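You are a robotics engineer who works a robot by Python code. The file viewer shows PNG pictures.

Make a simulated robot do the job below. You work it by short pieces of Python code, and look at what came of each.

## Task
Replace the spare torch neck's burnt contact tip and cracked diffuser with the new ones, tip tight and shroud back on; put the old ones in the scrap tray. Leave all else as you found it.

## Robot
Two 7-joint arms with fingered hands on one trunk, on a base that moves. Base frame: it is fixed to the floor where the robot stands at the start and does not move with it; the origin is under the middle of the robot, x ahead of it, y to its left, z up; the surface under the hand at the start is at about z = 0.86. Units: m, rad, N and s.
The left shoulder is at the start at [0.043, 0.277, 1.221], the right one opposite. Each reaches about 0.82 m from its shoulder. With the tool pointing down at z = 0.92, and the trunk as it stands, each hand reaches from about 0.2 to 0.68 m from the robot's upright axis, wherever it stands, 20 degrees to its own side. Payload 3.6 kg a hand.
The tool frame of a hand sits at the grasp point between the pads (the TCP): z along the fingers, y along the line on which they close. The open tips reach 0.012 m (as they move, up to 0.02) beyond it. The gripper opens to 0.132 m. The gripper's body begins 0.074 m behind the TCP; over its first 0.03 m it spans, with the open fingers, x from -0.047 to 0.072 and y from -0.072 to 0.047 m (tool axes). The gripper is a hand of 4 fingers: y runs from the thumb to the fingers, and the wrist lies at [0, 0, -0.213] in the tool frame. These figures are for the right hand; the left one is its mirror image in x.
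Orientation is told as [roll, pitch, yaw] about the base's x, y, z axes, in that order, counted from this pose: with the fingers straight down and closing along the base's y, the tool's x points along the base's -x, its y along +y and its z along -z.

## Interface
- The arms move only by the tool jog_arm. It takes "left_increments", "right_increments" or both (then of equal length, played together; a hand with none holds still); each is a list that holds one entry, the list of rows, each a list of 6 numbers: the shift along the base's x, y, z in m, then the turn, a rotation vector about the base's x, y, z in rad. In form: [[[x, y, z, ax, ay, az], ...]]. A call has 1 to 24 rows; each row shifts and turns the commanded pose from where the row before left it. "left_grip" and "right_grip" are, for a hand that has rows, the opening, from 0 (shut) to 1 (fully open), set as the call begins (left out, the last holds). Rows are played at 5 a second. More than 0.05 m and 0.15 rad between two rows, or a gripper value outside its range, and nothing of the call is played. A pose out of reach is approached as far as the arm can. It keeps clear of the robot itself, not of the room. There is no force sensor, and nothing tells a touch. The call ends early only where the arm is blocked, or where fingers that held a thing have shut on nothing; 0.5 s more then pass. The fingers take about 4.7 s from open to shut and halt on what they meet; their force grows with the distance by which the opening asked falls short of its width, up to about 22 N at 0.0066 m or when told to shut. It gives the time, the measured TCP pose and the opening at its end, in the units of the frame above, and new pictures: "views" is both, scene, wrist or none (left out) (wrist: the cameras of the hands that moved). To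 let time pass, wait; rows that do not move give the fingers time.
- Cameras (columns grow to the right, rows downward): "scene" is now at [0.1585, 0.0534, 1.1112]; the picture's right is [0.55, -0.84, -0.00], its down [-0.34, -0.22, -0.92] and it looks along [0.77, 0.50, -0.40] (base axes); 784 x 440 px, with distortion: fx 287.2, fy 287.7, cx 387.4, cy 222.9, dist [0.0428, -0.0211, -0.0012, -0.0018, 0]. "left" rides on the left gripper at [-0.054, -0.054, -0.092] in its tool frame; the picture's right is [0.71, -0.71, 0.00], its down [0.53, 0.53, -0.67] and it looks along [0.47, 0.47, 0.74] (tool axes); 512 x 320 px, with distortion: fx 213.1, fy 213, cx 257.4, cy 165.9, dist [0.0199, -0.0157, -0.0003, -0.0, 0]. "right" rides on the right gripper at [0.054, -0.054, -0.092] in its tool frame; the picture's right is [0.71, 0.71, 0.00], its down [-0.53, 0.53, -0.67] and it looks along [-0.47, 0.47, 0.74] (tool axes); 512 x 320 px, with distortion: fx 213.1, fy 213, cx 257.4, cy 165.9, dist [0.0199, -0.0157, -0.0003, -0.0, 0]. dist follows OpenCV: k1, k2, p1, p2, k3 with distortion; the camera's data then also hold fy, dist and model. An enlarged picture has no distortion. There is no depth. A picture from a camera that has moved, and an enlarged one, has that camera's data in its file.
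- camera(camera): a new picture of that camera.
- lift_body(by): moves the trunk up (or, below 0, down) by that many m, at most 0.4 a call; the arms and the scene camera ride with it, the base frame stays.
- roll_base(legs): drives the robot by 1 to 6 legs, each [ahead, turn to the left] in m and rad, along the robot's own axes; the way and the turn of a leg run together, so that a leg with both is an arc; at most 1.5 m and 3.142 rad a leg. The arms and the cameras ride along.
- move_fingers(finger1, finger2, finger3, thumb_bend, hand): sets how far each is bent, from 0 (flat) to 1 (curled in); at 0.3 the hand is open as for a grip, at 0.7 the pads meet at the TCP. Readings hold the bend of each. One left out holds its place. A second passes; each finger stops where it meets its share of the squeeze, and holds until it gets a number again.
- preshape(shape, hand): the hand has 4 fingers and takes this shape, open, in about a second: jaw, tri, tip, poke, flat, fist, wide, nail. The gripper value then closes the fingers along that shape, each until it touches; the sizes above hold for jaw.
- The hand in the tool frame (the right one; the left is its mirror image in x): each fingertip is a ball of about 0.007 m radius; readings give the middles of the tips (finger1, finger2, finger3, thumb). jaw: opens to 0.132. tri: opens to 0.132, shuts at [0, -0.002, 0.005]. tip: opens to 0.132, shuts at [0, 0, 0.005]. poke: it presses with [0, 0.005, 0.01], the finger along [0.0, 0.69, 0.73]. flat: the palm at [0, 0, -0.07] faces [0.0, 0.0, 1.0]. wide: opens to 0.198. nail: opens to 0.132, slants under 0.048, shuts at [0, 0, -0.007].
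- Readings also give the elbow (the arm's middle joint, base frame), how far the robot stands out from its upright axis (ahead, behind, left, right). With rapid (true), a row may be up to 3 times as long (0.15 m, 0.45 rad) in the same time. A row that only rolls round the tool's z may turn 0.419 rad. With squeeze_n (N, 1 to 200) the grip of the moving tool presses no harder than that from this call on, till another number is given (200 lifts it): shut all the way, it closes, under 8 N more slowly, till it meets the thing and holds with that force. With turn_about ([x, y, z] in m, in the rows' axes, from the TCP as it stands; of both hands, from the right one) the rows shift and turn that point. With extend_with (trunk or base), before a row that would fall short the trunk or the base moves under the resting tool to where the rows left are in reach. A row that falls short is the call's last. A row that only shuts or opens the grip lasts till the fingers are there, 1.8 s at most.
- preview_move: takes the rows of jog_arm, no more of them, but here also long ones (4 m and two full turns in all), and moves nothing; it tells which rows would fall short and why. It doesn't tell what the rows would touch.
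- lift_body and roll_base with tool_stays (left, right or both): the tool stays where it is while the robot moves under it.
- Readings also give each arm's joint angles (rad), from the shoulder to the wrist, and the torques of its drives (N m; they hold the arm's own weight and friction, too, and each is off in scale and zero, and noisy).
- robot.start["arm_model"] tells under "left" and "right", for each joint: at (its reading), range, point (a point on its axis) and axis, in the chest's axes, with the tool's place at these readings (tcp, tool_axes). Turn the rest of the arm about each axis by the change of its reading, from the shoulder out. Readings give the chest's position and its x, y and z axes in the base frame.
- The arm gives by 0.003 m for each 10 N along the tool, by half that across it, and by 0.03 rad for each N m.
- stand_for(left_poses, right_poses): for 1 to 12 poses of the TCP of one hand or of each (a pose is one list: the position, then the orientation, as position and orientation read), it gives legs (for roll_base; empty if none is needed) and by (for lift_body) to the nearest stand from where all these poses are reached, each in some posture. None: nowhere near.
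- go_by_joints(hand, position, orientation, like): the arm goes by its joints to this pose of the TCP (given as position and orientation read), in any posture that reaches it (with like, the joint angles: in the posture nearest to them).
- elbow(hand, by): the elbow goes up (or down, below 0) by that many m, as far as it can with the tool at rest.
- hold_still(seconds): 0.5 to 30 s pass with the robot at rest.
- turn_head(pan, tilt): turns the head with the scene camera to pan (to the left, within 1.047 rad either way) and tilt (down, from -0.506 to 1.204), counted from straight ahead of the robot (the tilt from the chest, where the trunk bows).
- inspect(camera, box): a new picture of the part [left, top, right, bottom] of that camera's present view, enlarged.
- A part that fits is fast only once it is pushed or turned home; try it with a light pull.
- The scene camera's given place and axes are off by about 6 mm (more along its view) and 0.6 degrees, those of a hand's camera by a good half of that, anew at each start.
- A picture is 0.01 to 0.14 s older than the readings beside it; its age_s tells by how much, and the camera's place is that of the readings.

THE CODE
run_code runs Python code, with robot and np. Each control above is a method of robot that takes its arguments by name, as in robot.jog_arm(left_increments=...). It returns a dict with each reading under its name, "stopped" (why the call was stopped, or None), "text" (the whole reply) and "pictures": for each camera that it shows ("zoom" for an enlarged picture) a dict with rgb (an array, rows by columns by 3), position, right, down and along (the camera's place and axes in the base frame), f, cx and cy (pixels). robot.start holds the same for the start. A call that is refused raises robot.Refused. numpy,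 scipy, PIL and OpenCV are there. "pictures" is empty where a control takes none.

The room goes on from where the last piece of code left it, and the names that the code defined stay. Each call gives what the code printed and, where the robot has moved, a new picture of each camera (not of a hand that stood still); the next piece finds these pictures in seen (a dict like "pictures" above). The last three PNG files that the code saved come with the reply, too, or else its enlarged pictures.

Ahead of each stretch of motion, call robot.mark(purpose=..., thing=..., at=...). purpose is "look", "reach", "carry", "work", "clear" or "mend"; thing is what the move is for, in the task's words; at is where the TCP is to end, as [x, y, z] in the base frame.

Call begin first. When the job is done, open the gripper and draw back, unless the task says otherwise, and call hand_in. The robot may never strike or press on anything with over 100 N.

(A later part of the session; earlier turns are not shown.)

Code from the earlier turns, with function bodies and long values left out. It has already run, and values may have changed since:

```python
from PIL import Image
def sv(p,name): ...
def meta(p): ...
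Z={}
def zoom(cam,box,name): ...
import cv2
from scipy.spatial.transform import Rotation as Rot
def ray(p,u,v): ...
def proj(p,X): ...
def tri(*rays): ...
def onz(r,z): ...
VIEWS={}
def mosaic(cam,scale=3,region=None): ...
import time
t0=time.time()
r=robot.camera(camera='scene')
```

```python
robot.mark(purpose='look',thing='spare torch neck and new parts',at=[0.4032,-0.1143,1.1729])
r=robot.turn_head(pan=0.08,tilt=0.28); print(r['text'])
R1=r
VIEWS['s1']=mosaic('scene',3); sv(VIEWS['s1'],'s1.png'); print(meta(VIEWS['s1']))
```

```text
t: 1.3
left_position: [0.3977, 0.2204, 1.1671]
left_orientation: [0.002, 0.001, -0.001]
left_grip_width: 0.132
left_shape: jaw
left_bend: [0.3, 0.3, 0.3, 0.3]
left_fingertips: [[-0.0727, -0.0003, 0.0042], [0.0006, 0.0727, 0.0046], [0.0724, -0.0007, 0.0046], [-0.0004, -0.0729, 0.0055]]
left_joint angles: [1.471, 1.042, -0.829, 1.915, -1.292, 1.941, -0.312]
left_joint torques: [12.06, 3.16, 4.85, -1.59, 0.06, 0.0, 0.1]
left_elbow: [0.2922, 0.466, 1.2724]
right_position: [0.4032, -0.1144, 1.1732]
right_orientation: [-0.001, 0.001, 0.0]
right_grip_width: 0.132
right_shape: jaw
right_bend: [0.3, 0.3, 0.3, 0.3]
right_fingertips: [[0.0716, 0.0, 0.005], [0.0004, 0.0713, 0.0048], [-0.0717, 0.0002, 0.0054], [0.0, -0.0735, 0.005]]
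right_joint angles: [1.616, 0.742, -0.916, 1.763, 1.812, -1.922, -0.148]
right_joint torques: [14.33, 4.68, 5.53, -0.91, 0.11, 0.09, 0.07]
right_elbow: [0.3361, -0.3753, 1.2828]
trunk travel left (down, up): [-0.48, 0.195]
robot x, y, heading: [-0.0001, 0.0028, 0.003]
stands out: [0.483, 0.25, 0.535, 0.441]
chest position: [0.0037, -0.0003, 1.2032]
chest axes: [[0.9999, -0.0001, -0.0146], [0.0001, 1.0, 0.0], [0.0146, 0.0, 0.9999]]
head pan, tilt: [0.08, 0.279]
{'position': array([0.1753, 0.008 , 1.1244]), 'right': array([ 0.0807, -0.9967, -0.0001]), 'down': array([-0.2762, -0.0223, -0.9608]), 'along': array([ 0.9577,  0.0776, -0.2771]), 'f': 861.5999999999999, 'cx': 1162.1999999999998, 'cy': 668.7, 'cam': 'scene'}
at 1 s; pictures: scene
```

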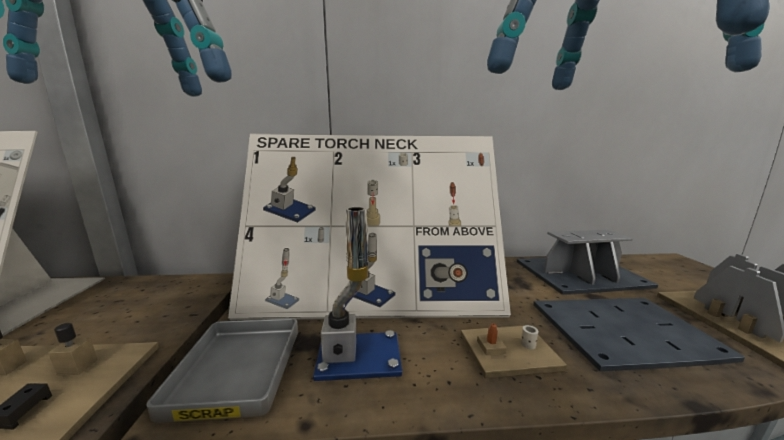

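View /workdir/runs/start0/s1.png

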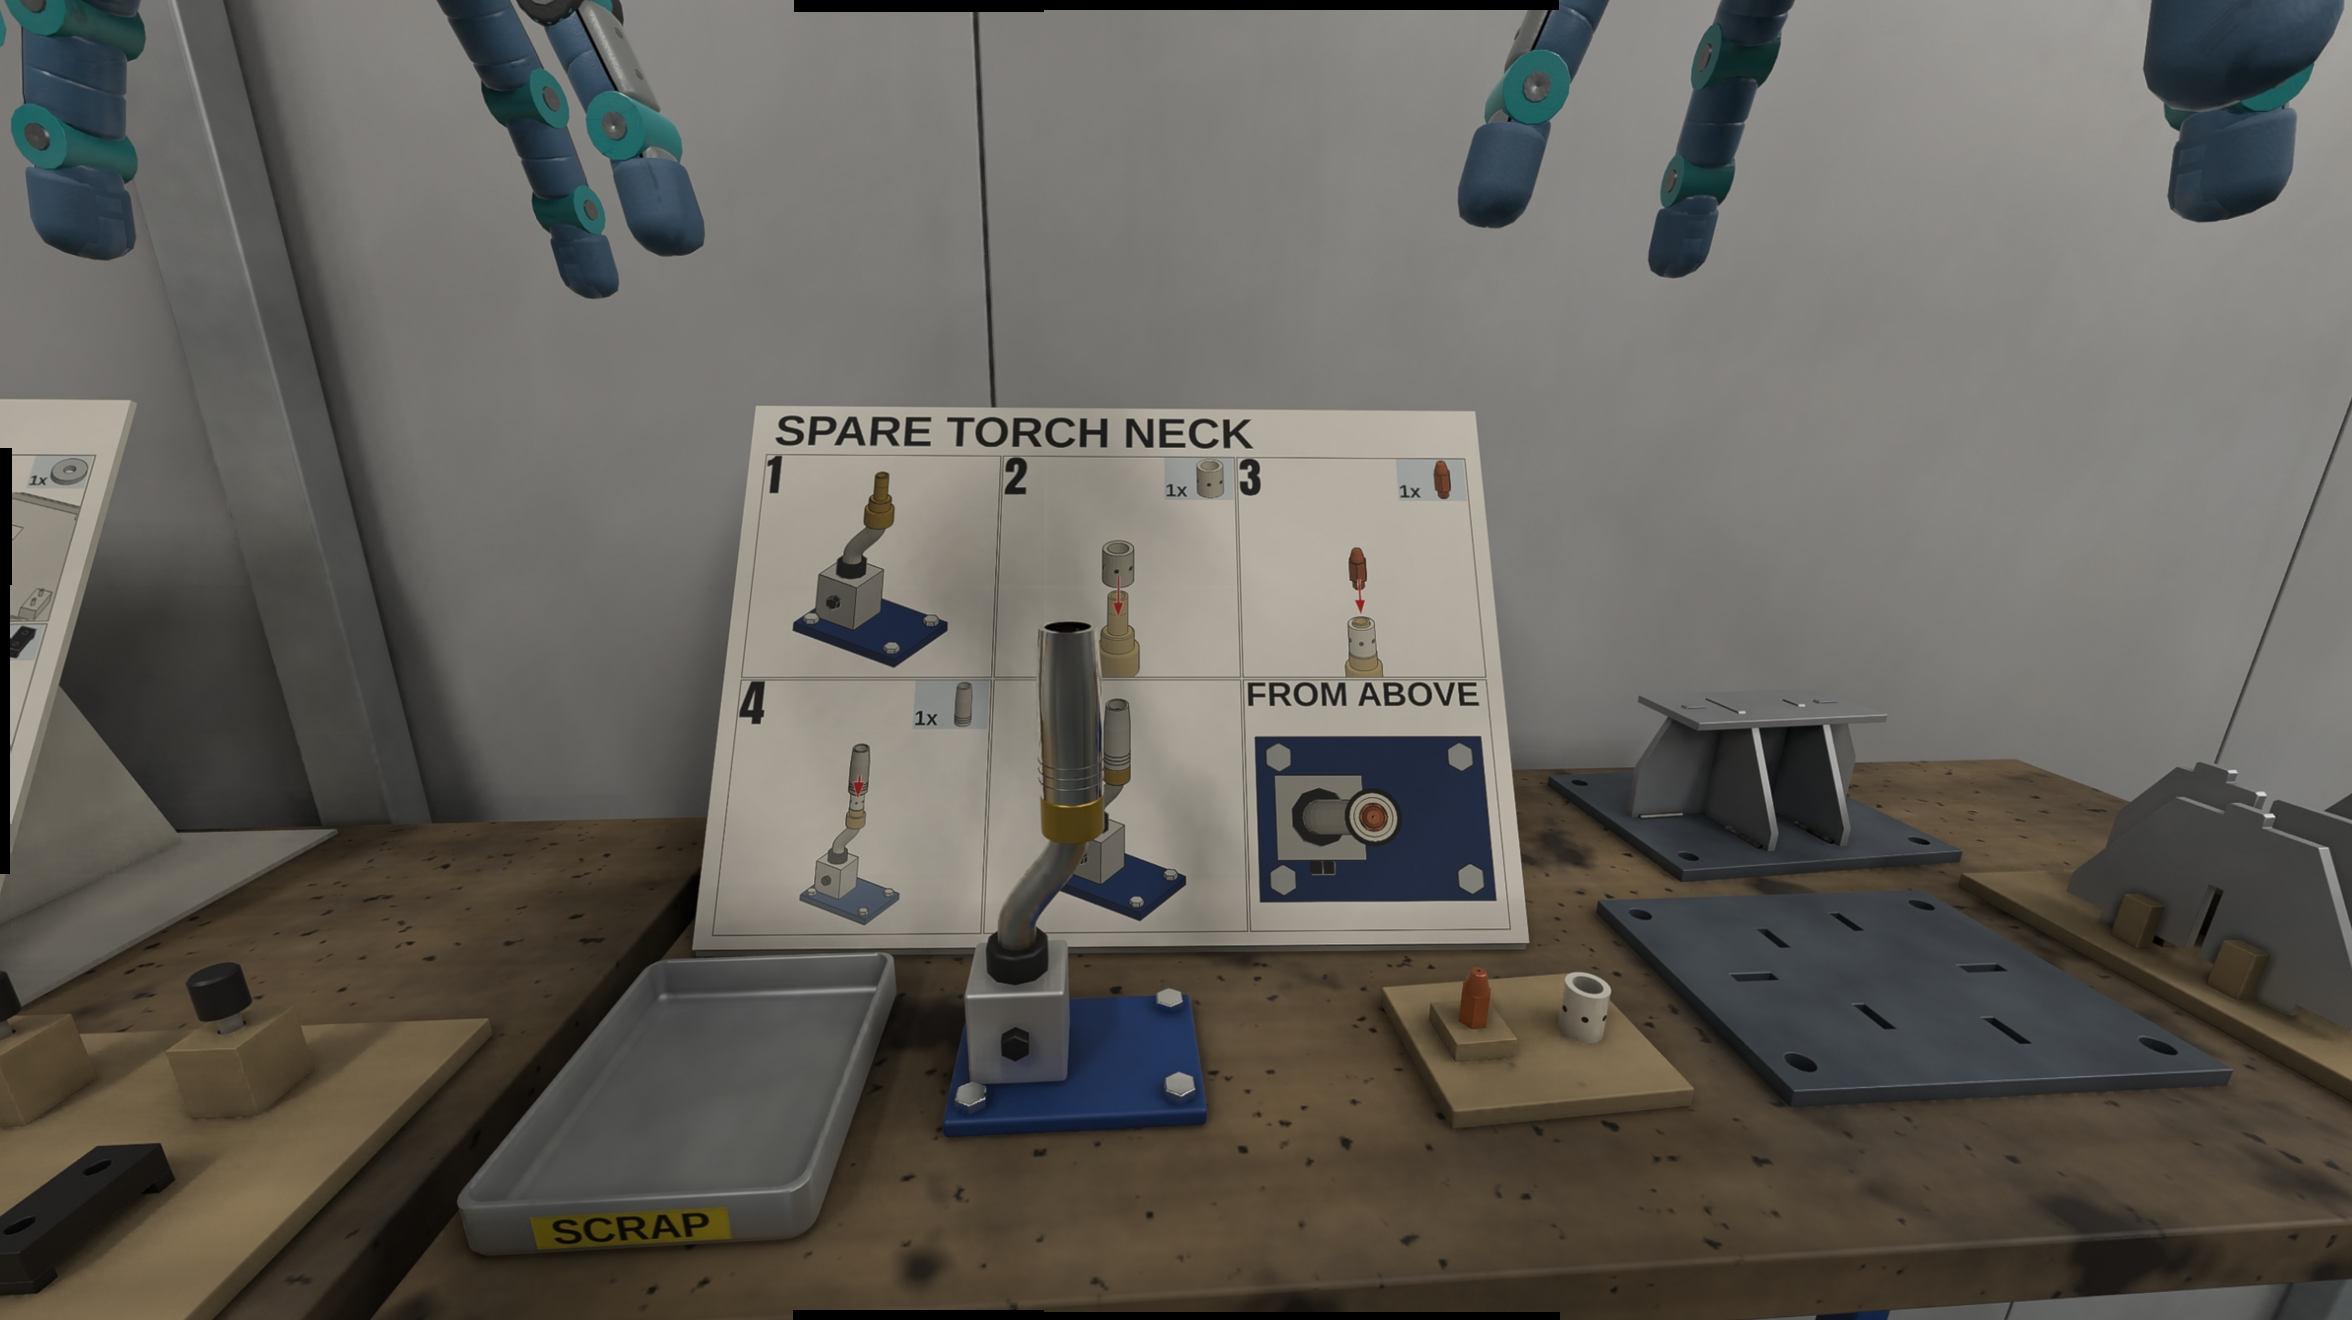

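```python
from scipy.optimize import least_squares
R0=np.diag([-1.,1,-1])
def toolR(o): return Rot.from_euler('xyz',o).as_matrix()@R0
def tips(r,h): return np.array(r[h+'_position'])+np.array(r[h+'_fingertips'])@toolR(r[h+'_orientation']).T
CAL={c:np.zeros(6) for c in('scene','right','left')}
def cor(p,cam=None,cal=None):
    cam=cam or p['cam']; c=(cal or CAL)[cam]
    A=np.array([p['right'],p['down'],p['along']]).T
    u,_,vt=np.linalg.svd(A);A=u@vt
    B=A@Rot.from_rotvec(c[3:]).as_matrix()
    q=dict(p);q.update(position=np.array(p['position'])+A@c[:3],right=B[:,0],down=B[:,1],along=B[:,2]);return q
OBS={
'shroud':dict(s0=(1699,488),s1=(1068,627),r0=(906,596)),
'b1':dict(s0=(1706,1011),s1=(1179,1082),r0=(851,357)),
'b2':dict(s0=(1692,921),s1=(1169,996),r0=(805,408)),
'b3':dict(s0=(1468,945),s1=(970,1095),r0=(932,414)),
'tip':dict(s0=(2193,1020),s1=(1479,971),r0=(676,297)),
'dif':dict(s1=(1587,984),r0=(602,243)),
'bd1':dict(s0=(2106,1175),s1=(1454,1114),r0=(744,247)),
'bd2':dict(s0=(1995,997),s1=(1384,987),r0=(687,338)),
'bd3':dict(s1=(1693,1089),r0=(596,150)),
'cBR':dict(s0=(2260,1012),s1=(1529,942),r0=(547,303)),
'cTR':dict(s1=(1475,411),r0=(269,767)),
'cTL':dict(s0=(1329,249),s1=(756,406)),
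'cBL':dict(s0=(1211,749),s1=(692,949),r0=(957,569)),
'h1':dict(s0=(1887,691),s1=(1278,757),r0=(651,513)),
'h2':dict(s0=(2200,743),s1=(1460,756),r0=(518,442)),
'h3':dict(s0=(1859,835),s1=(1283,880),r0=(685,437)),
'h4':dict(s0=(2172,905),s1=(1470,879),r0=(563,363)),
'lb1':dict(s0=(1068,763),s1=(489,1020),l0=(535,157)),
'lb2':dict(s0=(655,1140),r0=(1324,384),l0=(866,386)),
'lb3':dict(s0=(303,945),r0=(1432,502),l0=(716,542)),
'yk':dict(s0=(664,962),r0=(1313,462),l0=(789,413)),
'ww':dict(s0=(558,930),r0=(1342,490),l0=(740,460)),
'br':dict(s0=(461,882),r0=(1375,522),l0=(698,507)),
}
TL,TR=tips(R1,'left'),tips(R1,'right')
KNOWN=[('s1',TL[0],(588,270),4),('s1',TL[3],(668,220),5),('s1',TL[1],(88,218),7),('s1',TR[1],(1494,192),5),('s1',TR[2],(1678,250),4),('s1',TR[3],(2222,180),7),
('s0',TL[0],(1273,100),4),('s0',TL[1],(953,82),4),('s0',TL[3],(1421,18),5)]
LEVEL=[['b1','b2','b3'],['bd1','bd2','bd3'],['lb1','lb2','lb3'],['cBR','cBL'],['cTR','cTL']]
SIG={}
from scipy.sparse import lil_matrix
def BA(verbose=True):
    names=list(OBS); cams=['scene','right','left']
    X0=np.array([tri(*[ray(cor(VIEWS[v]),*uv) for v,uv in OBS[n].items()])[0] for n in names])
    idx={n:i for i,n in enumerate(names)}
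    byv={}
    for n in names:
        for v,uv in OBS[n].items(): byv.setdefault(v,[]).append((idx[n],uv[0],uv[1],SIG.get(n,1.5)))
    byv={v:np.array(a) for v,a in byv.items()}
    vs=sorted(set(byv)|{k[0] for k in KNOWN})
    def pj(p,X):
        c=(X-p['position'])@np.array([p['right'],p['down'],p['along']]).T
        return np.array([p['cx'],p['cy']])+p['f']*c[...,:2]/c[...,2:]
    nv=len(vs)
    def views(x):
        cal={c:x[6*i:6*i+6] for i,c in enumerate(cams)}
        return {v:cor(VIEWS[v],cal={VIEWS[v]['cam']:cal[VIEWS[v]['cam']]+x[18+6*j:24+6*j]}) for j,v in enumerate(vs)}
    def res(x):
        V=views(x);X=x[18+6*nv:].reshape(-1,3);out=[]
        for v,a in byv.items(): out.append(((pj(V[v],X[a[:,0].astype(int)])-a[:,1:3])/a[:,3:]).ravel())
        for v,P,uv,s in KNOWN: out.append((pj(V[v],np.array(P))-uv)/s)
        for L in LEVEL:
            z=X[[idx[n] for n in L if n in idx],2];out.append((z-z.mean())/0.0003)
        out.append(x[:6]/[.004,.004,.007,.008,.008,.008]);out.append(x[6:18]/np.tile([.0025,.0025,.004,.005,.005,.005],2))
        out.append(x[18:18+6*nv]/np.tile([.0002]*3+[.0007]*3,nv))
        return np.concatenate(out)
    x0=np.concatenate([CAL[c] for c in cams]+[np.zeros(6*nv),X0.ravel()])
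    s=least_squares(res,x0,loss='soft_l1',x_scale=1e-3)
    for i,c in enumerate(cams): CAL[c]=s.x[6*i:6*i+6]
    X=s.x[18+6*nv:].reshape(-1,3)
    C=np.linalg.inv(s.jac.T@s.jac); sd=np.sqrt(np.diag(C))
    if verbose:
        print('rms',np.sqrt(np.mean(s.fun**2)))
        for i,c in enumerate(cams): print(c,CAL[c],sd[6*i:6*i+6])
    global VC,PSD
    VC=views(s.x); PSD={n:sd[18+6*nv:].reshape(-1,3)[i] for n,i in idx.items()}
    return {n:X[i] for n,i in idx.items()}
P=BA()
for n in P: print(n,P[n],PSD[n],[np.round(proj(VC[v],P[n])-uv,1).tolist() for v,uv in OBS[n].items()])
for v,X,uv,s in KNOWN: print(v,proj(VC[v],X)-uv)
```

```text
rms 0.4330999914739593
scene [-0.0057  0.001   0.0136 -0.0023  0.0041 -0.0065] [0.0009 0.001  0.0006 0.0028 0.0024 0.0015]
right [ 0.0018 -0.0022 -0.0043  0.003   0.0043 -0.    ] [0.0024 0.0019 0.0016 0.0042 0.0029 0.0024]
left [ 0.0002 -0.0005 -0.0011  0.0007 -0.     -0.0011] [0.0022 0.0018 0.0023 0.0037 0.0043 0.0042]
shroud [0.4826 0.0707 1.0483] [0.0026 0.0007 0.0008] [[-0.6, 0.2], [0.7, -0.7], [0.1, -0.4]]
b1 [0.4628 0.0276 0.8727] [0.0025 0.0007 0.0019] [[-0.4, -0.7], [1.0, 0.8], [0.0, 0.2]]
b2 [0.5141 0.0353 0.8727] [0.003  0.0007 0.0019] [[-0.6, -0.4], [0.5, 0.5], [-0.6, -0.4]]
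b3 [0.4501 0.1067 0.8727] [0.0024 0.0009 0.0019] [[0.2, -0.0], [-0.1, -0.6], [0.8, -0.5]]
tip [ 0.5022 -0.0925  0.9026] [0.003  0.0011 0.0018] [[0.2, 0.4], [-0.6, -0.4], [-0.1, 0.0]]
dif [ 0.5122 -0.1412  0.8919] [0.0032 0.0015 0.0022] [[0.5, 0.4], [0.1, 1.1]]
bd1 [ 0.461  -0.0759  0.8683] [0.0027 0.001  0.002 ] [[0.8, -0.3], [-0.9, -0.4], [1.1, -0.4]]
bd2 [ 0.5347 -0.062   0.8684] [0.0033 0.001  0.002 ] [[0.1, -0.1], [-0.9, 0.8], [-1.4, -0.4]]
bd3 [ 0.4816 -0.1728  0.8684] [0.0029 0.0017 0.002 ] [[-0.3, 0.4], [-0.4, -0.0]]
cBR [ 0.5812 -0.1425  0.8666] [0.0036 0.0015 0.0021] [[-0.1, 0.3], [-0.0, -0.3], [-0.1, -0.1]]
cTR [ 0.7282 -0.1268  1.125 ] [0.0053 0.0015 0.001 ] [[-0.3, -0.0], [-0.1, -0.3]]
cTL [0.6805 0.2853 1.125 ] [0.0111 0.0055 0.001 ] [[0.1, 0.4], [-0.1, -0.7]]
cBL [0.538  0.2726 0.8666] [0.0033 0.0024 0.0021] [[-0.5, 0.1], [0.7, -0.1], [0.6, 0.3]]
h1 [ 0.6155 -0.0146  0.9482] [0.0038 0.0008 0.0015] [[-0.1, 0.4], [0.5, -0.2], [0.3, 0.6]]
h2 [ 0.626  -0.1111  0.9479] [0.004  0.0013 0.0016] [[0.1, -0.3], [-0.0, 0.6], [-0.0, 0.1]]
h3 [ 0.584  -0.0178  0.8937] [0.0037 0.0008 0.0019] [[0.0, 0.5], [0.1, -0.4], [0.1, 0.5]]
h4 [ 0.5944 -0.1141  0.8933] [0.0038 0.0013 0.002 ] [[-0.3, 0.1], [0.4, -0.3], [0.1, -0.2]]
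lb1 [0.478  0.3265 0.8689] [0.0028 0.0026 0.0022] [[0.6, 0.4], [-0.3, -0.3], [-0.0, 0.2]]
lb2 [0.2337 0.2895 0.8688] [0.0011 0.0023 0.0022] [[0.1, -0.7], [1.4, -0.4], [0.4, -0.6]]
lb3 [0.204  0.4844 0.869 ] [0.0013 0.0041 0.0022] [[0.0, 1.5], [-0.1, 0.8], [-1.4, -0.2]]
yk [0.2664 0.3348 0.8896] [0.0013 0.0027 0.0021] [[-0.3, -0.5], [-0.2, -1.0], [-0.0, -0.5]]
ww [0.2574 0.3942 0.8818] [0.0013 0.0033 0.0023] [[-0.3, -0.3], [-0.7, -0.4], [0.2, -0.0]]
br [0.2486 0.4522 0.8844] [0.0013 0.0039 0.0023] [[0.2, 0.5], [-0.4, 0.9], [0.4, 1.2]]
s1 [0.4524 2.2381]
s1 [-5.2879  6.3053]
s1 [-1.0773  7.3815]
s1 [10.5056 -3.3885]
s1 [1.0685 0.9767]
s1 [0.9103 1.0304]
s0 [-1.2188 -3.015 ]
s0 [ 1.2426 -0.9946]
s0 [-5.0984 -1.3672]
at 1 s; pictures: none, as the robot has not moved
```

```python
def zoom(cam,box,name):
    r=robot.inspect(camera=cam,box=[int(round(b)) for b in box]); p=dict(r['pictures']['zoom']); p['cam']=cam; sv(p,name+'.png'); Z[name]=p; return cor(p)
def zat(cam,X,name,mag=6):
    p=dict(robot.camera(camera=cam)['pictures'][cam]);p['cam']=cam
    H,W=p['rgb'].shape[:2];u,v=proj(cor(p),X);w,h=W/mag/2,H/mag/2
    u=np.clip(u,w,W-w);v=np.clip(v,h,H-h)
    return zoom(cam,[u-w,v-h,u+w,v+h],name)
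def onx(r,x):
    o,d=r; return o+d*(x-o[0])/d[0]
a=zat('scene',[0.4826,0.0707,1.0],'z_shroud',4.5)
b=zat('scene',[0.507,-0.117,0.885],'z_parts',8)
c=zoom('scene',[355,150,495,228],'z_card')
for p in (a,b,c): print(meta(p))
```

```text
{'position': array([0.1876, 0.0147, 1.1196]), 'right': array([ 0.0786, -0.9969,  0.0073]), 'down': array([-0.2779, -0.0289, -0.9602]), 'along': array([ 0.9574,  0.0735, -0.2793]), 'f': 1302.0, 'cx': 527.4, 'cy': 94.9, 'age_s': 0.039, 'cam': 'scene'}
{'position': array([0.1876, 0.0147, 1.1196]), 'right': array([ 0.0786, -0.9969,  0.0073]), 'down': array([-0.2779, -0.0289, -0.9602]), 'along': array([ 0.9574,  0.0735, -0.2793]), 'f': 2328.9, 'cx': -600.9, 'cy': -682.0, 'age_s': 0.039, 'cam': 'scene'}
{'position': array([0.1876, 0.0147, 1.1196]), 'right': array([ 0.0786, -0.9969,  0.0073]), 'down': array([-0.2779, -0.0289, -0.9602]), 'along': array([ 0.9574,  0.0735, -0.2793]), 'f': 1613.5, 'cx': 181.6, 'cy': 411.1, 'age_s': 0.039, 'cam': 'scene'}
at 1 s; pictures: z_shroud.png, z_parts.png, z_card.png
```

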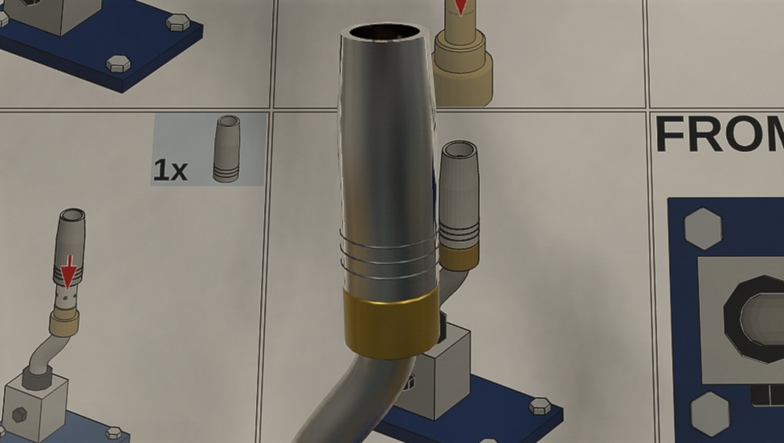

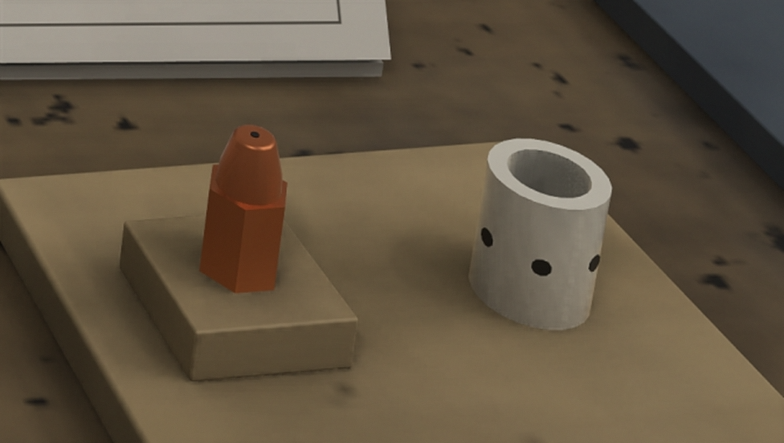

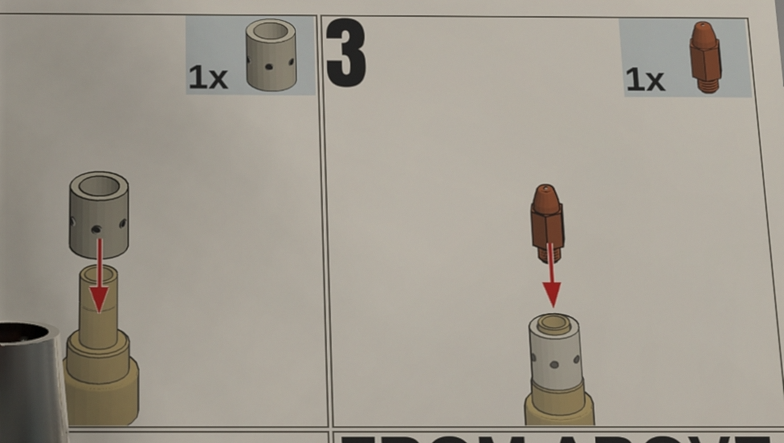

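```python
for nm,uv in dict(topL=(341,32),topR=(429,32),midL=(338,130),midR=(437,130),colL=(343,290),colR=(439,288),colBL=(345,343),colBR=(438,341)).items(): print(nm,onx(ray(a,*uv),0.4826))
for nm,uv in dict(tiptop=(255,134),hexbot=(240,272),hextop=(248,187)).items(): print(nm,onx(ray(b,*uv),0.5022))
for uv in [(200,271),(234,291),(274,289)]: print('hex',onz(ray(b,*uv),0.8775))
for uv in [(124,224),(196,333),(357,319)]: print('block',onz(ray(b,*uv),0.8775))
for uv in [(193,380),(354,366)]: print('blockbot',onz(ray(b,*uv),0.8684))
for uv in [(488,160),(611,188),(507,163),(591,185),(549,174)]: print('dif',onz(ray(b,*uv),0.8919))
print('difbot',onz(ray(b,530,292),0.8684))
for uv in [(655,962),(893,955),(812,1190),(462,1205)]: print('tray',onz(ray(VC['s1'],*uv),0.882))
r=robot.preview_move(left_increments=[[[0.085,-0.15,-0.07,0,0,0],[0,0,-0.08,0,0,0],[0,0,0.10,0,0,0],[-0.08,0.3,0.0,0,0,0]]]);print(r['text'])
r=robot.preview_move(right_increments=[[[0.08,0.185,-0.07,0,0,0],[0,0,-0.07,0,0,0],[0,0,0.03,0,0,0],[-0.03,0.12,0.0,0,0,0],[0,0,-0.16,0,0,0]]]);print(r['text'])
```

```text
topL [0.4826 0.0816 1.0477]
topR [0.4826 0.0606 1.0483]
midL [0.4826 0.0831 1.0234]
midR [0.4826 0.059  1.0242]
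colL [0.4826 0.0833 0.9813]
colR [0.4826 0.059  0.9829]
colBL [0.4826 0.0832 0.9667]
colBR [0.4826 0.0594 0.9684]
tiptop [ 0.5022 -0.0926  0.9027]
hexbot [ 0.5022 -0.0929  0.8779]
hextop [ 0.5022 -0.0925  0.8933]
hex [ 0.5024 -0.087   0.8775]
hex [ 0.4982 -0.091   0.8775]
hex [ 0.4992 -0.0973  0.8775]
block [ 0.5128 -0.0776  0.8775]
block [ 0.4882 -0.0829  0.8775]
block [ 0.4935 -0.108   0.8775]
blockbot [ 0.4891 -0.0836  0.8684]
blockbot [ 0.4942 -0.1088  0.8684]
dif [ 0.5143 -0.1327  0.8919]
dif [ 0.5088 -0.1491  0.8919]
dif [ 0.5138 -0.1354  0.8919]
dif [ 0.5093 -0.1463  0.8919]
dif [ 0.5115 -0.1409  0.8919]
difbot [ 0.5138 -0.1421  0.8684]
tray [0.5056 0.2678 0.882 ]
tray [0.5202 0.1631 0.882 ]
tray [0.3961 0.1415 0.882 ]
tray [0.3816 0.2476 0.882 ]
every row is in reach
left fingertips at the last pose, as now bent (base frame): [[0.476, 0.371, 1.114], [0.403, 0.444, 1.114], [0.33, 0.371, 1.114], [0.403, 0.298, 1.114]]
right hand would fall short: row 4, 5 (row 4: the arm would meet the robot's body; short by 0.093 m and 0.0 rad; no clear posture reaches the last pose from here; it does with the tool turned by [0.367, -0.367, 0.0] rad about the base axes; with extend_with the robot looks for a place from which the rows are in reach)
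right fingertips at the last pose, as now bent (base frame): [[0.38, 0.192, 0.9], [0.452, 0.264, 0.9], [0.524, 0.192, 0.9], [0.452, 0.119, 0.9]]
at 1 s; pictures: scene
```

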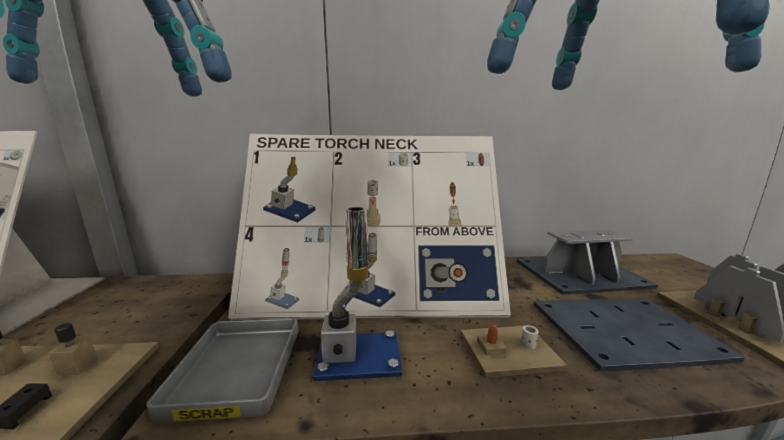

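```python
z6=[0]*6
for tilt,tgt in [(0,[0.43,0.19]),(0.15,[0.44,0.195]),(0.25,[0.44,0.195]),(0.35,[0.44,0.195])]:
    t=tilt/2**.5
    r=robot.preview_move(left_increments=[[[-0.06,0.22,0.0,0,0,0],z6,z6,z6,z6]],right_increments=[[[0.08,0.185,-0.07,0,0,0],[0,0,-0.07,0,0,0],[0,0,0.03,0,0,0],[tgt[0]-0.483,tgt[1]-0.071,-0.03,t,-t,0],[0,0,-0.14,0,0,0]]]);print(tilt,r['text'])
for y in (2.6,-2.6,3.1,-3.1):
    r=robot.preview_move(left_increments=[[[-0.06,0.22,0.0,0,0,0],z6,z6]],right_increments=[[[0.08,0.185,-0.07,0,0,0],[0,0,-0.07,0,0,0],[0,0,0,0,0,y]]]);print(y,r['text'])
AM=robot.start['arm_model']
def fk(h,q,r=None):
    m=AM[h];T=np.eye(4)
    for a0,p,ax,qi in zip(m['at'],m['point'],m['axis'],q):
        ax=np.array(ax)/np.linalg.norm(ax);Rr=Rot.from_rotvec(ax*(qi-a0)).as_matrix();Ti=np.eye(4);Ti[:3,:3]=Rr;Ti[:3,3]=p-Rr@np.array(p);T=T@Ti
    pos=T[:3,:3]@m['tcp']+T[:3,3];Rt=T[:3,:3]@np.array(m['tool_axes']).T
    r=r or R1;C=np.array(r['chest axes']).T
    return C@pos+r['chest position'],C@Rt
print(fk('right',R1['right_joint angles']))
def ik(h,pos,Rt,q0):
    rg=np.array(AM[h]['range'])
    def f(q):
        p,Rr=fk(h,q);return np.r_[(p-pos)*10,Rot.from_matrix(Rr@Rt.T).as_rotvec(),(q-q0)*0.003]
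    s=least_squares(f,np.clip(q0,rg[:,0]+1e-3,rg[:,1]-1e-3),bounds=(rg[:,0],rg[:,1]));return s.x,np.linalg.norm(s.fun[:6])
for h,pos in [('right',[0.483,0.071,1.035]),('right',[0.512,-0.141,0.89]),('left',[0.483,0.071,1.02])]:
    print(h,pos,ik(h,np.array(pos),R0,np.array(R1[h+'_joint angles'])))
```

```text
0 right hand would fall short: row 4, 5 (row 4: the arm would meet the robot's body; short by 0.092 m and 0.0 rad; no clear posture reaches the last pose from here; it does with the tool turned by [0.524, 0.0, 0.0] rad about the base axes; with extend_with the robot looks for a place from which the rows are in reach)
left fingertips at the last pose, as now bent (base frame): [[0.411, 0.441, 1.164], [0.338, 0.514, 1.164], [0.265, 0.441, 1.164], [0.338, 0.368, 1.164]]
right fingertips at the last pose, as now bent (base frame): [[0.357, 0.191, 0.89], [0.429, 0.263, 0.89], [0.501, 0.191, 0.89], [0.429, 0.118, 0.89]]
0.15 right hand would fall short: row 4, 5 (row 4: the arm would meet the robot's body; short by 0.079 m and 0.087 rad; no clear posture reaches the last pose from here; it does with the tool turned by [0.524, 0.0, 0.052] rad about the base axes; with extend_with the robot looks for a place from which the rows are in reach)
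left fingertips at the last pose, as now bent (base frame): [[0.411, 0.441, 1.164], [0.338, 0.514, 1.164], [0.265, 0.441, 1.164], [0.338, 0.368, 1.164]]
right fingertips at the last pose, as now bent (base frame): [[0.368, 0.196, 0.882], [0.439, 0.268, 0.897], [0.511, 0.196, 0.897], [0.44, 0.123, 0.882]]
0.25 right hand would fall short: row 4, 5 (row 4: the arm would meet the robot's body; short by 0.055 m and 0.105 rad; no clear posture reaches the last pose from here; it does with the tool turned by [0.262, 0.0, 0.052] rad about the base axes; with extend_with the robot looks for a place from which the rows are in reach)
left fingertips at the last pose, as now bent (base frame): [[0.411, 0.441, 1.164], [0.338, 0.514, 1.164], [0.265, 0.441, 1.164], [0.338, 0.368, 1.164]]
right fingertips at the last pose, as now bent (base frame): [[0.369, 0.198, 0.877], [0.439, 0.267, 0.902], [0.511, 0.195, 0.902], [0.441, 0.125, 0.877]]
0.35 right hand would fall short: row 4, 5 (row 4: the arm would meet the robot's body; short by 0.017 m and 0.052 rad; the last pose is in reach with the trunk moved by -0.4 m; with extend_with the robot looks for a place from which the rows are in reach)
left fingertips at the last pose, as now bent (base frame): [[0.411, 0.441, 1.164], [0.338, 0.514, 1.164], [0.265, 0.441, 1.164], [0.338, 0.368, 1.164]]
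right fingertips at the last pose, as now bent (base frame): [[0.371, 0.199, 0.872], [0.438, 0.267, 0.907], [0.51, 0.195, 0.907], [0.443, 0.126, 0.872]]
2.6 every row is in reach
left fingertips at the last pose, as now bent (base frame): [[0.411, 0.441, 1.164], [0.338, 0.514, 1.164], [0.265, 0.441, 1.164], [0.338, 0.368, 1.164]]
right fingertips at the last pose, as now bent (base frame): [[0.544, 0.034, 1.03], [0.445, 0.01, 1.03], [0.421, 0.109, 1.03], [0.52, 0.134, 1.03]]
-2.6 every row is in reach
left fingertips at the last pose, as now bent (base frame): [[0.411, 0.441, 1.164], [0.338, 0.514, 1.164], [0.265, 0.441, 1.164], [0.338, 0.368, 1.164]]
right fingertips at the last pose, as now bent (base frame): [[0.544, 0.109, 1.03], [0.519, 0.01, 1.03], [0.421, 0.034, 1.03], [0.445, 0.134, 1.03]]
3.1 right hand would fall short: row 3 (row 3: joint 7 at its end (1 is at the shoulder); short by 0.001 m and 0.489 rad; another posture of the arm reaches the last pose; with extend_with the robot looks for a place from which the rows are in reach)
left fingertips at the last pose, as now bent (base frame): [[0.411, 0.441, 1.164], [0.338, 0.514, 1.164], [0.265, 0.441, 1.164], [0.338, 0.368, 1.164]]
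right fingertips at the last pose, as now bent (base frame): [[0.554, 0.069, 1.03], [0.479, 0.0, 1.03], [0.41, 0.075, 1.03], [0.485, 0.144, 1.03]]
-3.1 every row is in reach
left fingertips at the last pose, as now bent (base frame): [[0.411, 0.441, 1.164], [0.338, 0.514, 1.164], [0.265, 0.441, 1.164], [0.338, 0.368, 1.164]]
right fingertips at the last pose, as now bent (base frame): [[0.554, 0.075, 1.03], [0.485, 0.0, 1.03], [0.41, 0.069, 1.03], [0.479, 0.144, 1.03]]
(array([ 0.4016, -0.1142,  1.1756]), array([[-1.    , -0.0011, -0.0016],
       [-0.0011,  1.    , -0.0004],
       [ 0.0016, -0.0004, -1.    ]]))
right [0.483, 0.071, 1.035] (array([ 1.6558,  0.0979, -1.1833,  0.9419,  1.5294, -1.6391, -0.4121]), np.float64(2.139504680396774e-05))
right [0.512, -0.141, 0.89] (array([ 1.2391,  0.5886, -1.2543,  1.3612,  1.3622, -1.4479, -0.5709]), np.float64(5.886305138487433e-06))
left [0.483, 0.071, 1.02] (array([ 1.4373,  0.5228, -1.1195,  1.4598, -1.6569,  1.6873, -0.3732]), np.float64(6.437200225485643e-06))
at 1 s; pictures: scene
```

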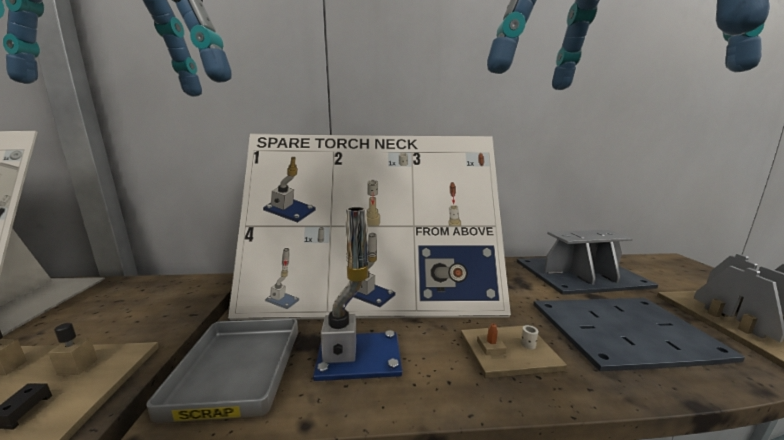

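```python
r=robot.stand_for(left_poses=[[0.483,0.071,1.01,0,0,0],[0.483,0.071,1.11,0,0,0]],right_poses=[[0.483,0.071,1.01,0,0,0],[0.483,0.071,1.08,0,0,0],[0.45,0.2,1.04,0,0,0],[0.45,0.2,0.885,0,0,0],[0.512,-0.141,0.885,0,0,0]]);print(r['text'])
for nm,uv,z in [('base corner floor',(1012,294),0.03),('base top',(1030,262),0.3),('base top2',(950,77),0.3),('base fr',(868,105),0.03),('table corner',(918,362),0.86),('table2 corner',(775,225),0.86),('leg',(820,160),0.0),('leg top',(845,310),0.5)]: print(nm,onz(ray(VC['l0'],*uv),z))
for nm,uv,z in [('base corner floor',(988,99),0.03),('base top',(1015,14),0.3),('leg1',(1000,118),0),('leg2',(905,162),0),('edge',(610,0),0.86)]: print('r',nm,onz(ray(VC['r0'],*uv),z))
print(tri(ray(VC['r0'],1015,14),ray(VC['l0'],950,77)))
```

```text
legs: [[0.15, 0.0], [0.0, 0.262]]
by: 0.0
base corner floor [-0.2791  0.2135  0.03  ]
base top [-0.0925  0.1568  0.3   ]
base top2 [0.1919 0.107  0.3   ]
base fr [0.1815 0.21   0.03  ]
table corner [0.218  0.2543 0.86  ]
table2 corner [0.3559 0.2598 0.86  ]
leg [0.169  0.3264 0.    ]
leg top [0.1312 0.3557 0.5   ]
r base corner floor [0.2374 0.2394 0.03  ]
r base top [0.1893 0.0961 0.3   ]
r leg1 [0.2355 0.2888 0.    ]
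r leg2 [0.3952 0.2286 0.    ]
r edge [ 0.4222 -0.2074  0.86  ]
(array([0.1838, 0.1049, 0.2685]), [0.000472642227243886, 0.00047264222724379746])
at 1 s; pictures: scene
```

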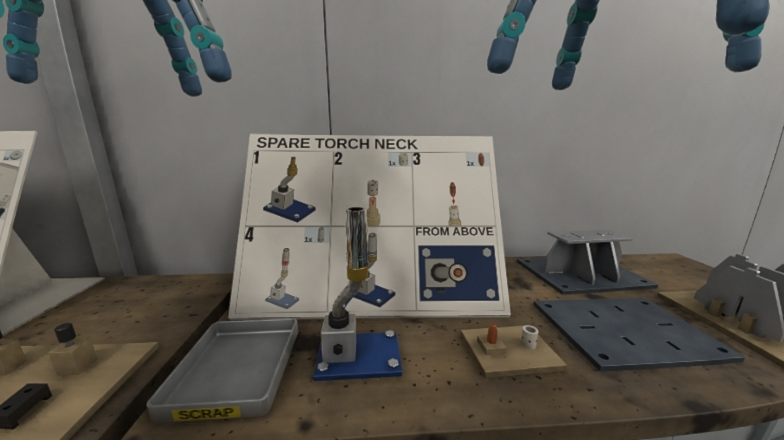

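```python
def rz(a): return Rot.from_rotvec([0,0,a]).as_matrix()
def diffrows(p0,pts):
    out=[];p=np.array(p0)
    for q in pts: out.append(list(np.array(q)-p)+[0,0,0]);p=np.array(q)
    return out
for ang in (0.16,0.2,0.24):
    M=rz(-ang)
    pts=[M@p for p in np.array([[0.483,0.071,1.1],[0.483,0.071,1.01],[0.483,0.071,1.07],[0.44,0.2,1.06],[0.44,0.2,0.88],[0.44,0.2,1.06],[0.512,-0.141,1.06],[0.512,-0.141,0.88]])]
    r=robot.preview_move(left_increments=[[[-0.06,0.22,0.0,0,0,0]]+[z6]*7],right_increments=[diffrows(R1['right_position'],pts)]);print(ang,r['text'].split('\n')[0])
    pts=[M@p for p in np.array([[0.483,0.071,1.12],[0.483,0.071,1.0]])]
    r=robot.preview_move(right_increments=[[[-0.03,-0.12,0.0,0,0,0]]+[z6]],left_increments=[diffrows(R1['left_position'],pts)]);print(ang,r['text'].split('\n')[0])
a=zoom('right',[280,0,400,75],'z_leg')
```

```text
0.16 right hand would fall short: row 4, 5, 6 (row 4: the arm would meet the robot's body; short by 0.025 m and 0.0 rad; another posture of the arm reaches the last pose; with extend_with the robot looks for a place from which the rows are in reach)
0.16 every row is in reach
0.2 right hand would fall short: row 4, 5, 6 (row 4: the arm would meet the robot's body; short by 0.006 m and 0.0 rad; another posture of the arm reaches the last pose; with extend_with the robot looks for a place from which the rows are in reach)
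0.2 every row is in reach
0.24 every row is in reach
0.24 every row is in reach
at 1 s; pictures: scene, z_leg.png
```

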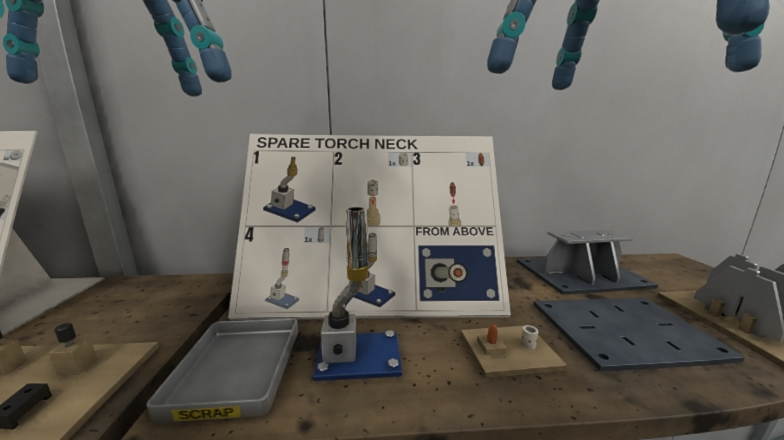

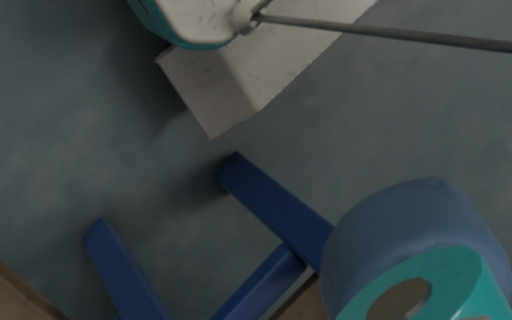

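```python
for uv in [(236,152),(215,172)]:
    p=onz(ray(a,*uv),0);print('leg',p,np.hypot(*p[:2]),np.degrees(np.arctan2(p[1],p[0])))
for z in (0.02,0.05,0.1,0.16):
  for uv in [(211,138),(156,62),(257,110)]:
    p=onz(ray(a,*uv),z);print(z,'base',p,np.hypot(*p[:2]),np.degrees(np.arctan2(p[1],p[0])))
b=zoom('left',[255,0,400,110],'z_leg2')
```

```text
leg [0.2212 0.2826 0.    ] 0.3588604266331367 51.94732805936737
leg [0.2509 0.2832 0.    ] 0.3783350600503531 48.455953390126886
0.02 base [0.2365 0.2419 0.02  ] 0.3382784480119818 45.63864149051969
0.02 base [0.2403 0.1338 0.02  ] 0.2750628788963663 29.111415291752287
0.02 base [0.1832 0.2553 0.02  ] 0.31422533072756764 54.33880489523581
0.05 base [0.2391 0.2319 0.05  ] 0.3331505584924664 44.12463364783395
0.05 base [0.2429 0.1265 0.05  ] 0.2738279381252739 27.516945592834503
0.05 base [0.1871 0.2451 0.05  ] 0.3083296083284456 52.640723545166146
0.1 base [0.2435 0.2154 0.1   ] 0.32514231376179864 41.49872740094335
0.1 base [0.2471 0.1143 0.1   ] 0.2722462166249762 24.831365370408484
0.1 base [0.1936 0.228  0.1   ] 0.2991362159632222 49.66692965450265
0.16 base [0.2488 0.1956 0.16  ] 0.31648264777246016 38.18099169951693
0.16 base [0.2521 0.0997 0.16  ] 0.2711465146218673 21.576239984259555
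0.16 base [0.2014 0.2076 0.16  ] 0.2892400248234179 45.861766829154384
at 1 s; pictures: z_leg2.png
```

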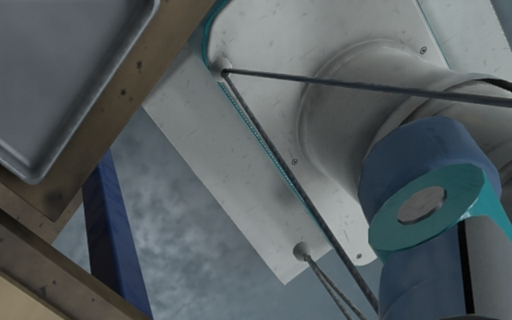

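```python
robot.mark(purpose='reach',thing='spare torch neck',at=[0.3977,0.2204,1.1671])
r=robot.roll_base(legs=[[0.0,0.25]],tool_stays='both'); print(r['text']); R2=r
```

```text
t: 4.5
left_position: [0.3971, 0.22, 1.1673]
left_orientation: [-0.006, 0.002, 0.002]
left_grip_width: 0.132
left_shape: jaw
left_bend: [0.3, 0.3, 0.3, 0.3]
left_fingertips: [[-0.0727, -0.0003, 0.0042], [0.0006, 0.0727, 0.0046], [0.0724, -0.0007, 0.0046], [-0.0004, -0.0729, 0.0055]]
left_joint angles: [1.585, 0.744, -0.913, 1.642, -1.401, 1.939, -0.543]
left_joint torques: [13.45, 3.17, 4.92, -1.0, 0.01, -0.03, 0.11]
left_elbow: [0.2342, 0.4362, 1.275]
right_position: [0.4008, -0.1143, 1.1725]
right_orientation: [-0.005, 0.001, 0.001]
right_grip_width: 0.132
right_shape: jaw
right_bend: [0.3, 0.3, 0.3, 0.3]
right_fingertips: [[0.0716, 0.0, 0.005], [0.0004, 0.0713, 0.0048], [-0.0717, 0.0002, 0.0054], [0.0, -0.0735, 0.005]]
right_joint angles: [1.522, 1.014, -0.836, 2.021, 1.927, -1.918, 0.101]
right_joint torques: [13.13, 3.57, 4.59, -1.45, 0.09, 0.04, 0.09]
right_elbow: [0.4007, -0.3801, 1.2819]
trunk travel left (down, up): [-0.48, 0.195]
robot x, y, heading: [0.0054, -0.014, 0.246]
stands out: [0.52, 0.25, 0.449, 0.524]
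chest position: [0.0069, -0.0129, 1.2042]
chest axes: [[0.9687, 0.2478, -0.0146], [-0.2478, 0.9688, 0.0001], [0.0142, 0.0036, 0.9999]]
head pan, tilt: [0.08, 0.279]
at 4 s; pictures: scene
```

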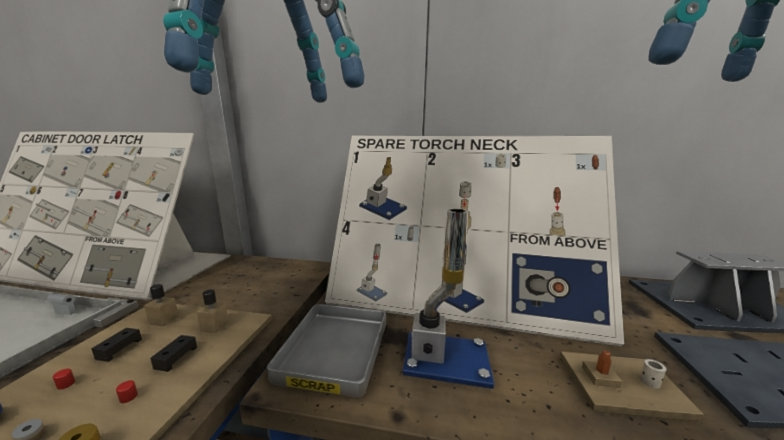

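```python
VIEWS['s2']=mosaic('scene',3)
im=VIEWS['s2']['rgb'].copy();c=cor(VIEWS['s2'])
for n,X in list(P.items())+[('t',x) for x in tips(R2,'left')]+[('t',x) for x in tips(R2,'right')]:
    u,v=proj(c,X);cv2.drawMarker(im,(int(round(u)),int(round(v))),(0,255,0),cv2.MARKER_CROSS,10,1)
Image.fromarray(im).save('s2.png')
pts=np.array([[0.483,0.071,1.1],[0.483,0.071,1.01],[0.483,0.071,1.06],[0.45,0.195,1.04],[0.45,0.195,0.88],[0.45,0.195,1.04],[0.45,0.07,1.06],[0.512,-0.141,1.0],[0.512,-0.141,0.88]])
r=robot.preview_move(left_increments=[[[-0.1,0.22,0.0,0,0,0]]+[z6]*8],right_increments=[diffrows(R2['right_position'],pts)]);print(r['text'].split('\n')[0])
pts=np.array([[0.483,0.071,1.12],[0.483,0.071,1.0]])
r=robot.preview_move(left_increments=[diffrows(R2['left_position'],pts)]);print(r['text'].split('\n')[0])
r=robot.preview_move(right_increments=[[[0.03,-0.06,0.0,0,0,0]]+[z6]],left_increments=[diffrows(R2['left_position'],pts)]);print(r['text'].split('\n')[0])
```

```text
right hand would fall short: row 5 (row 5: the arm would meet the robot's body; short by 0.059 m and 0.0 rad; another posture of the arm reaches the last pose; with extend_with the robot looks for a place from which the rows are in reach)
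every row is in reach
every row is in reach
at 4 s; pictures: scene
```

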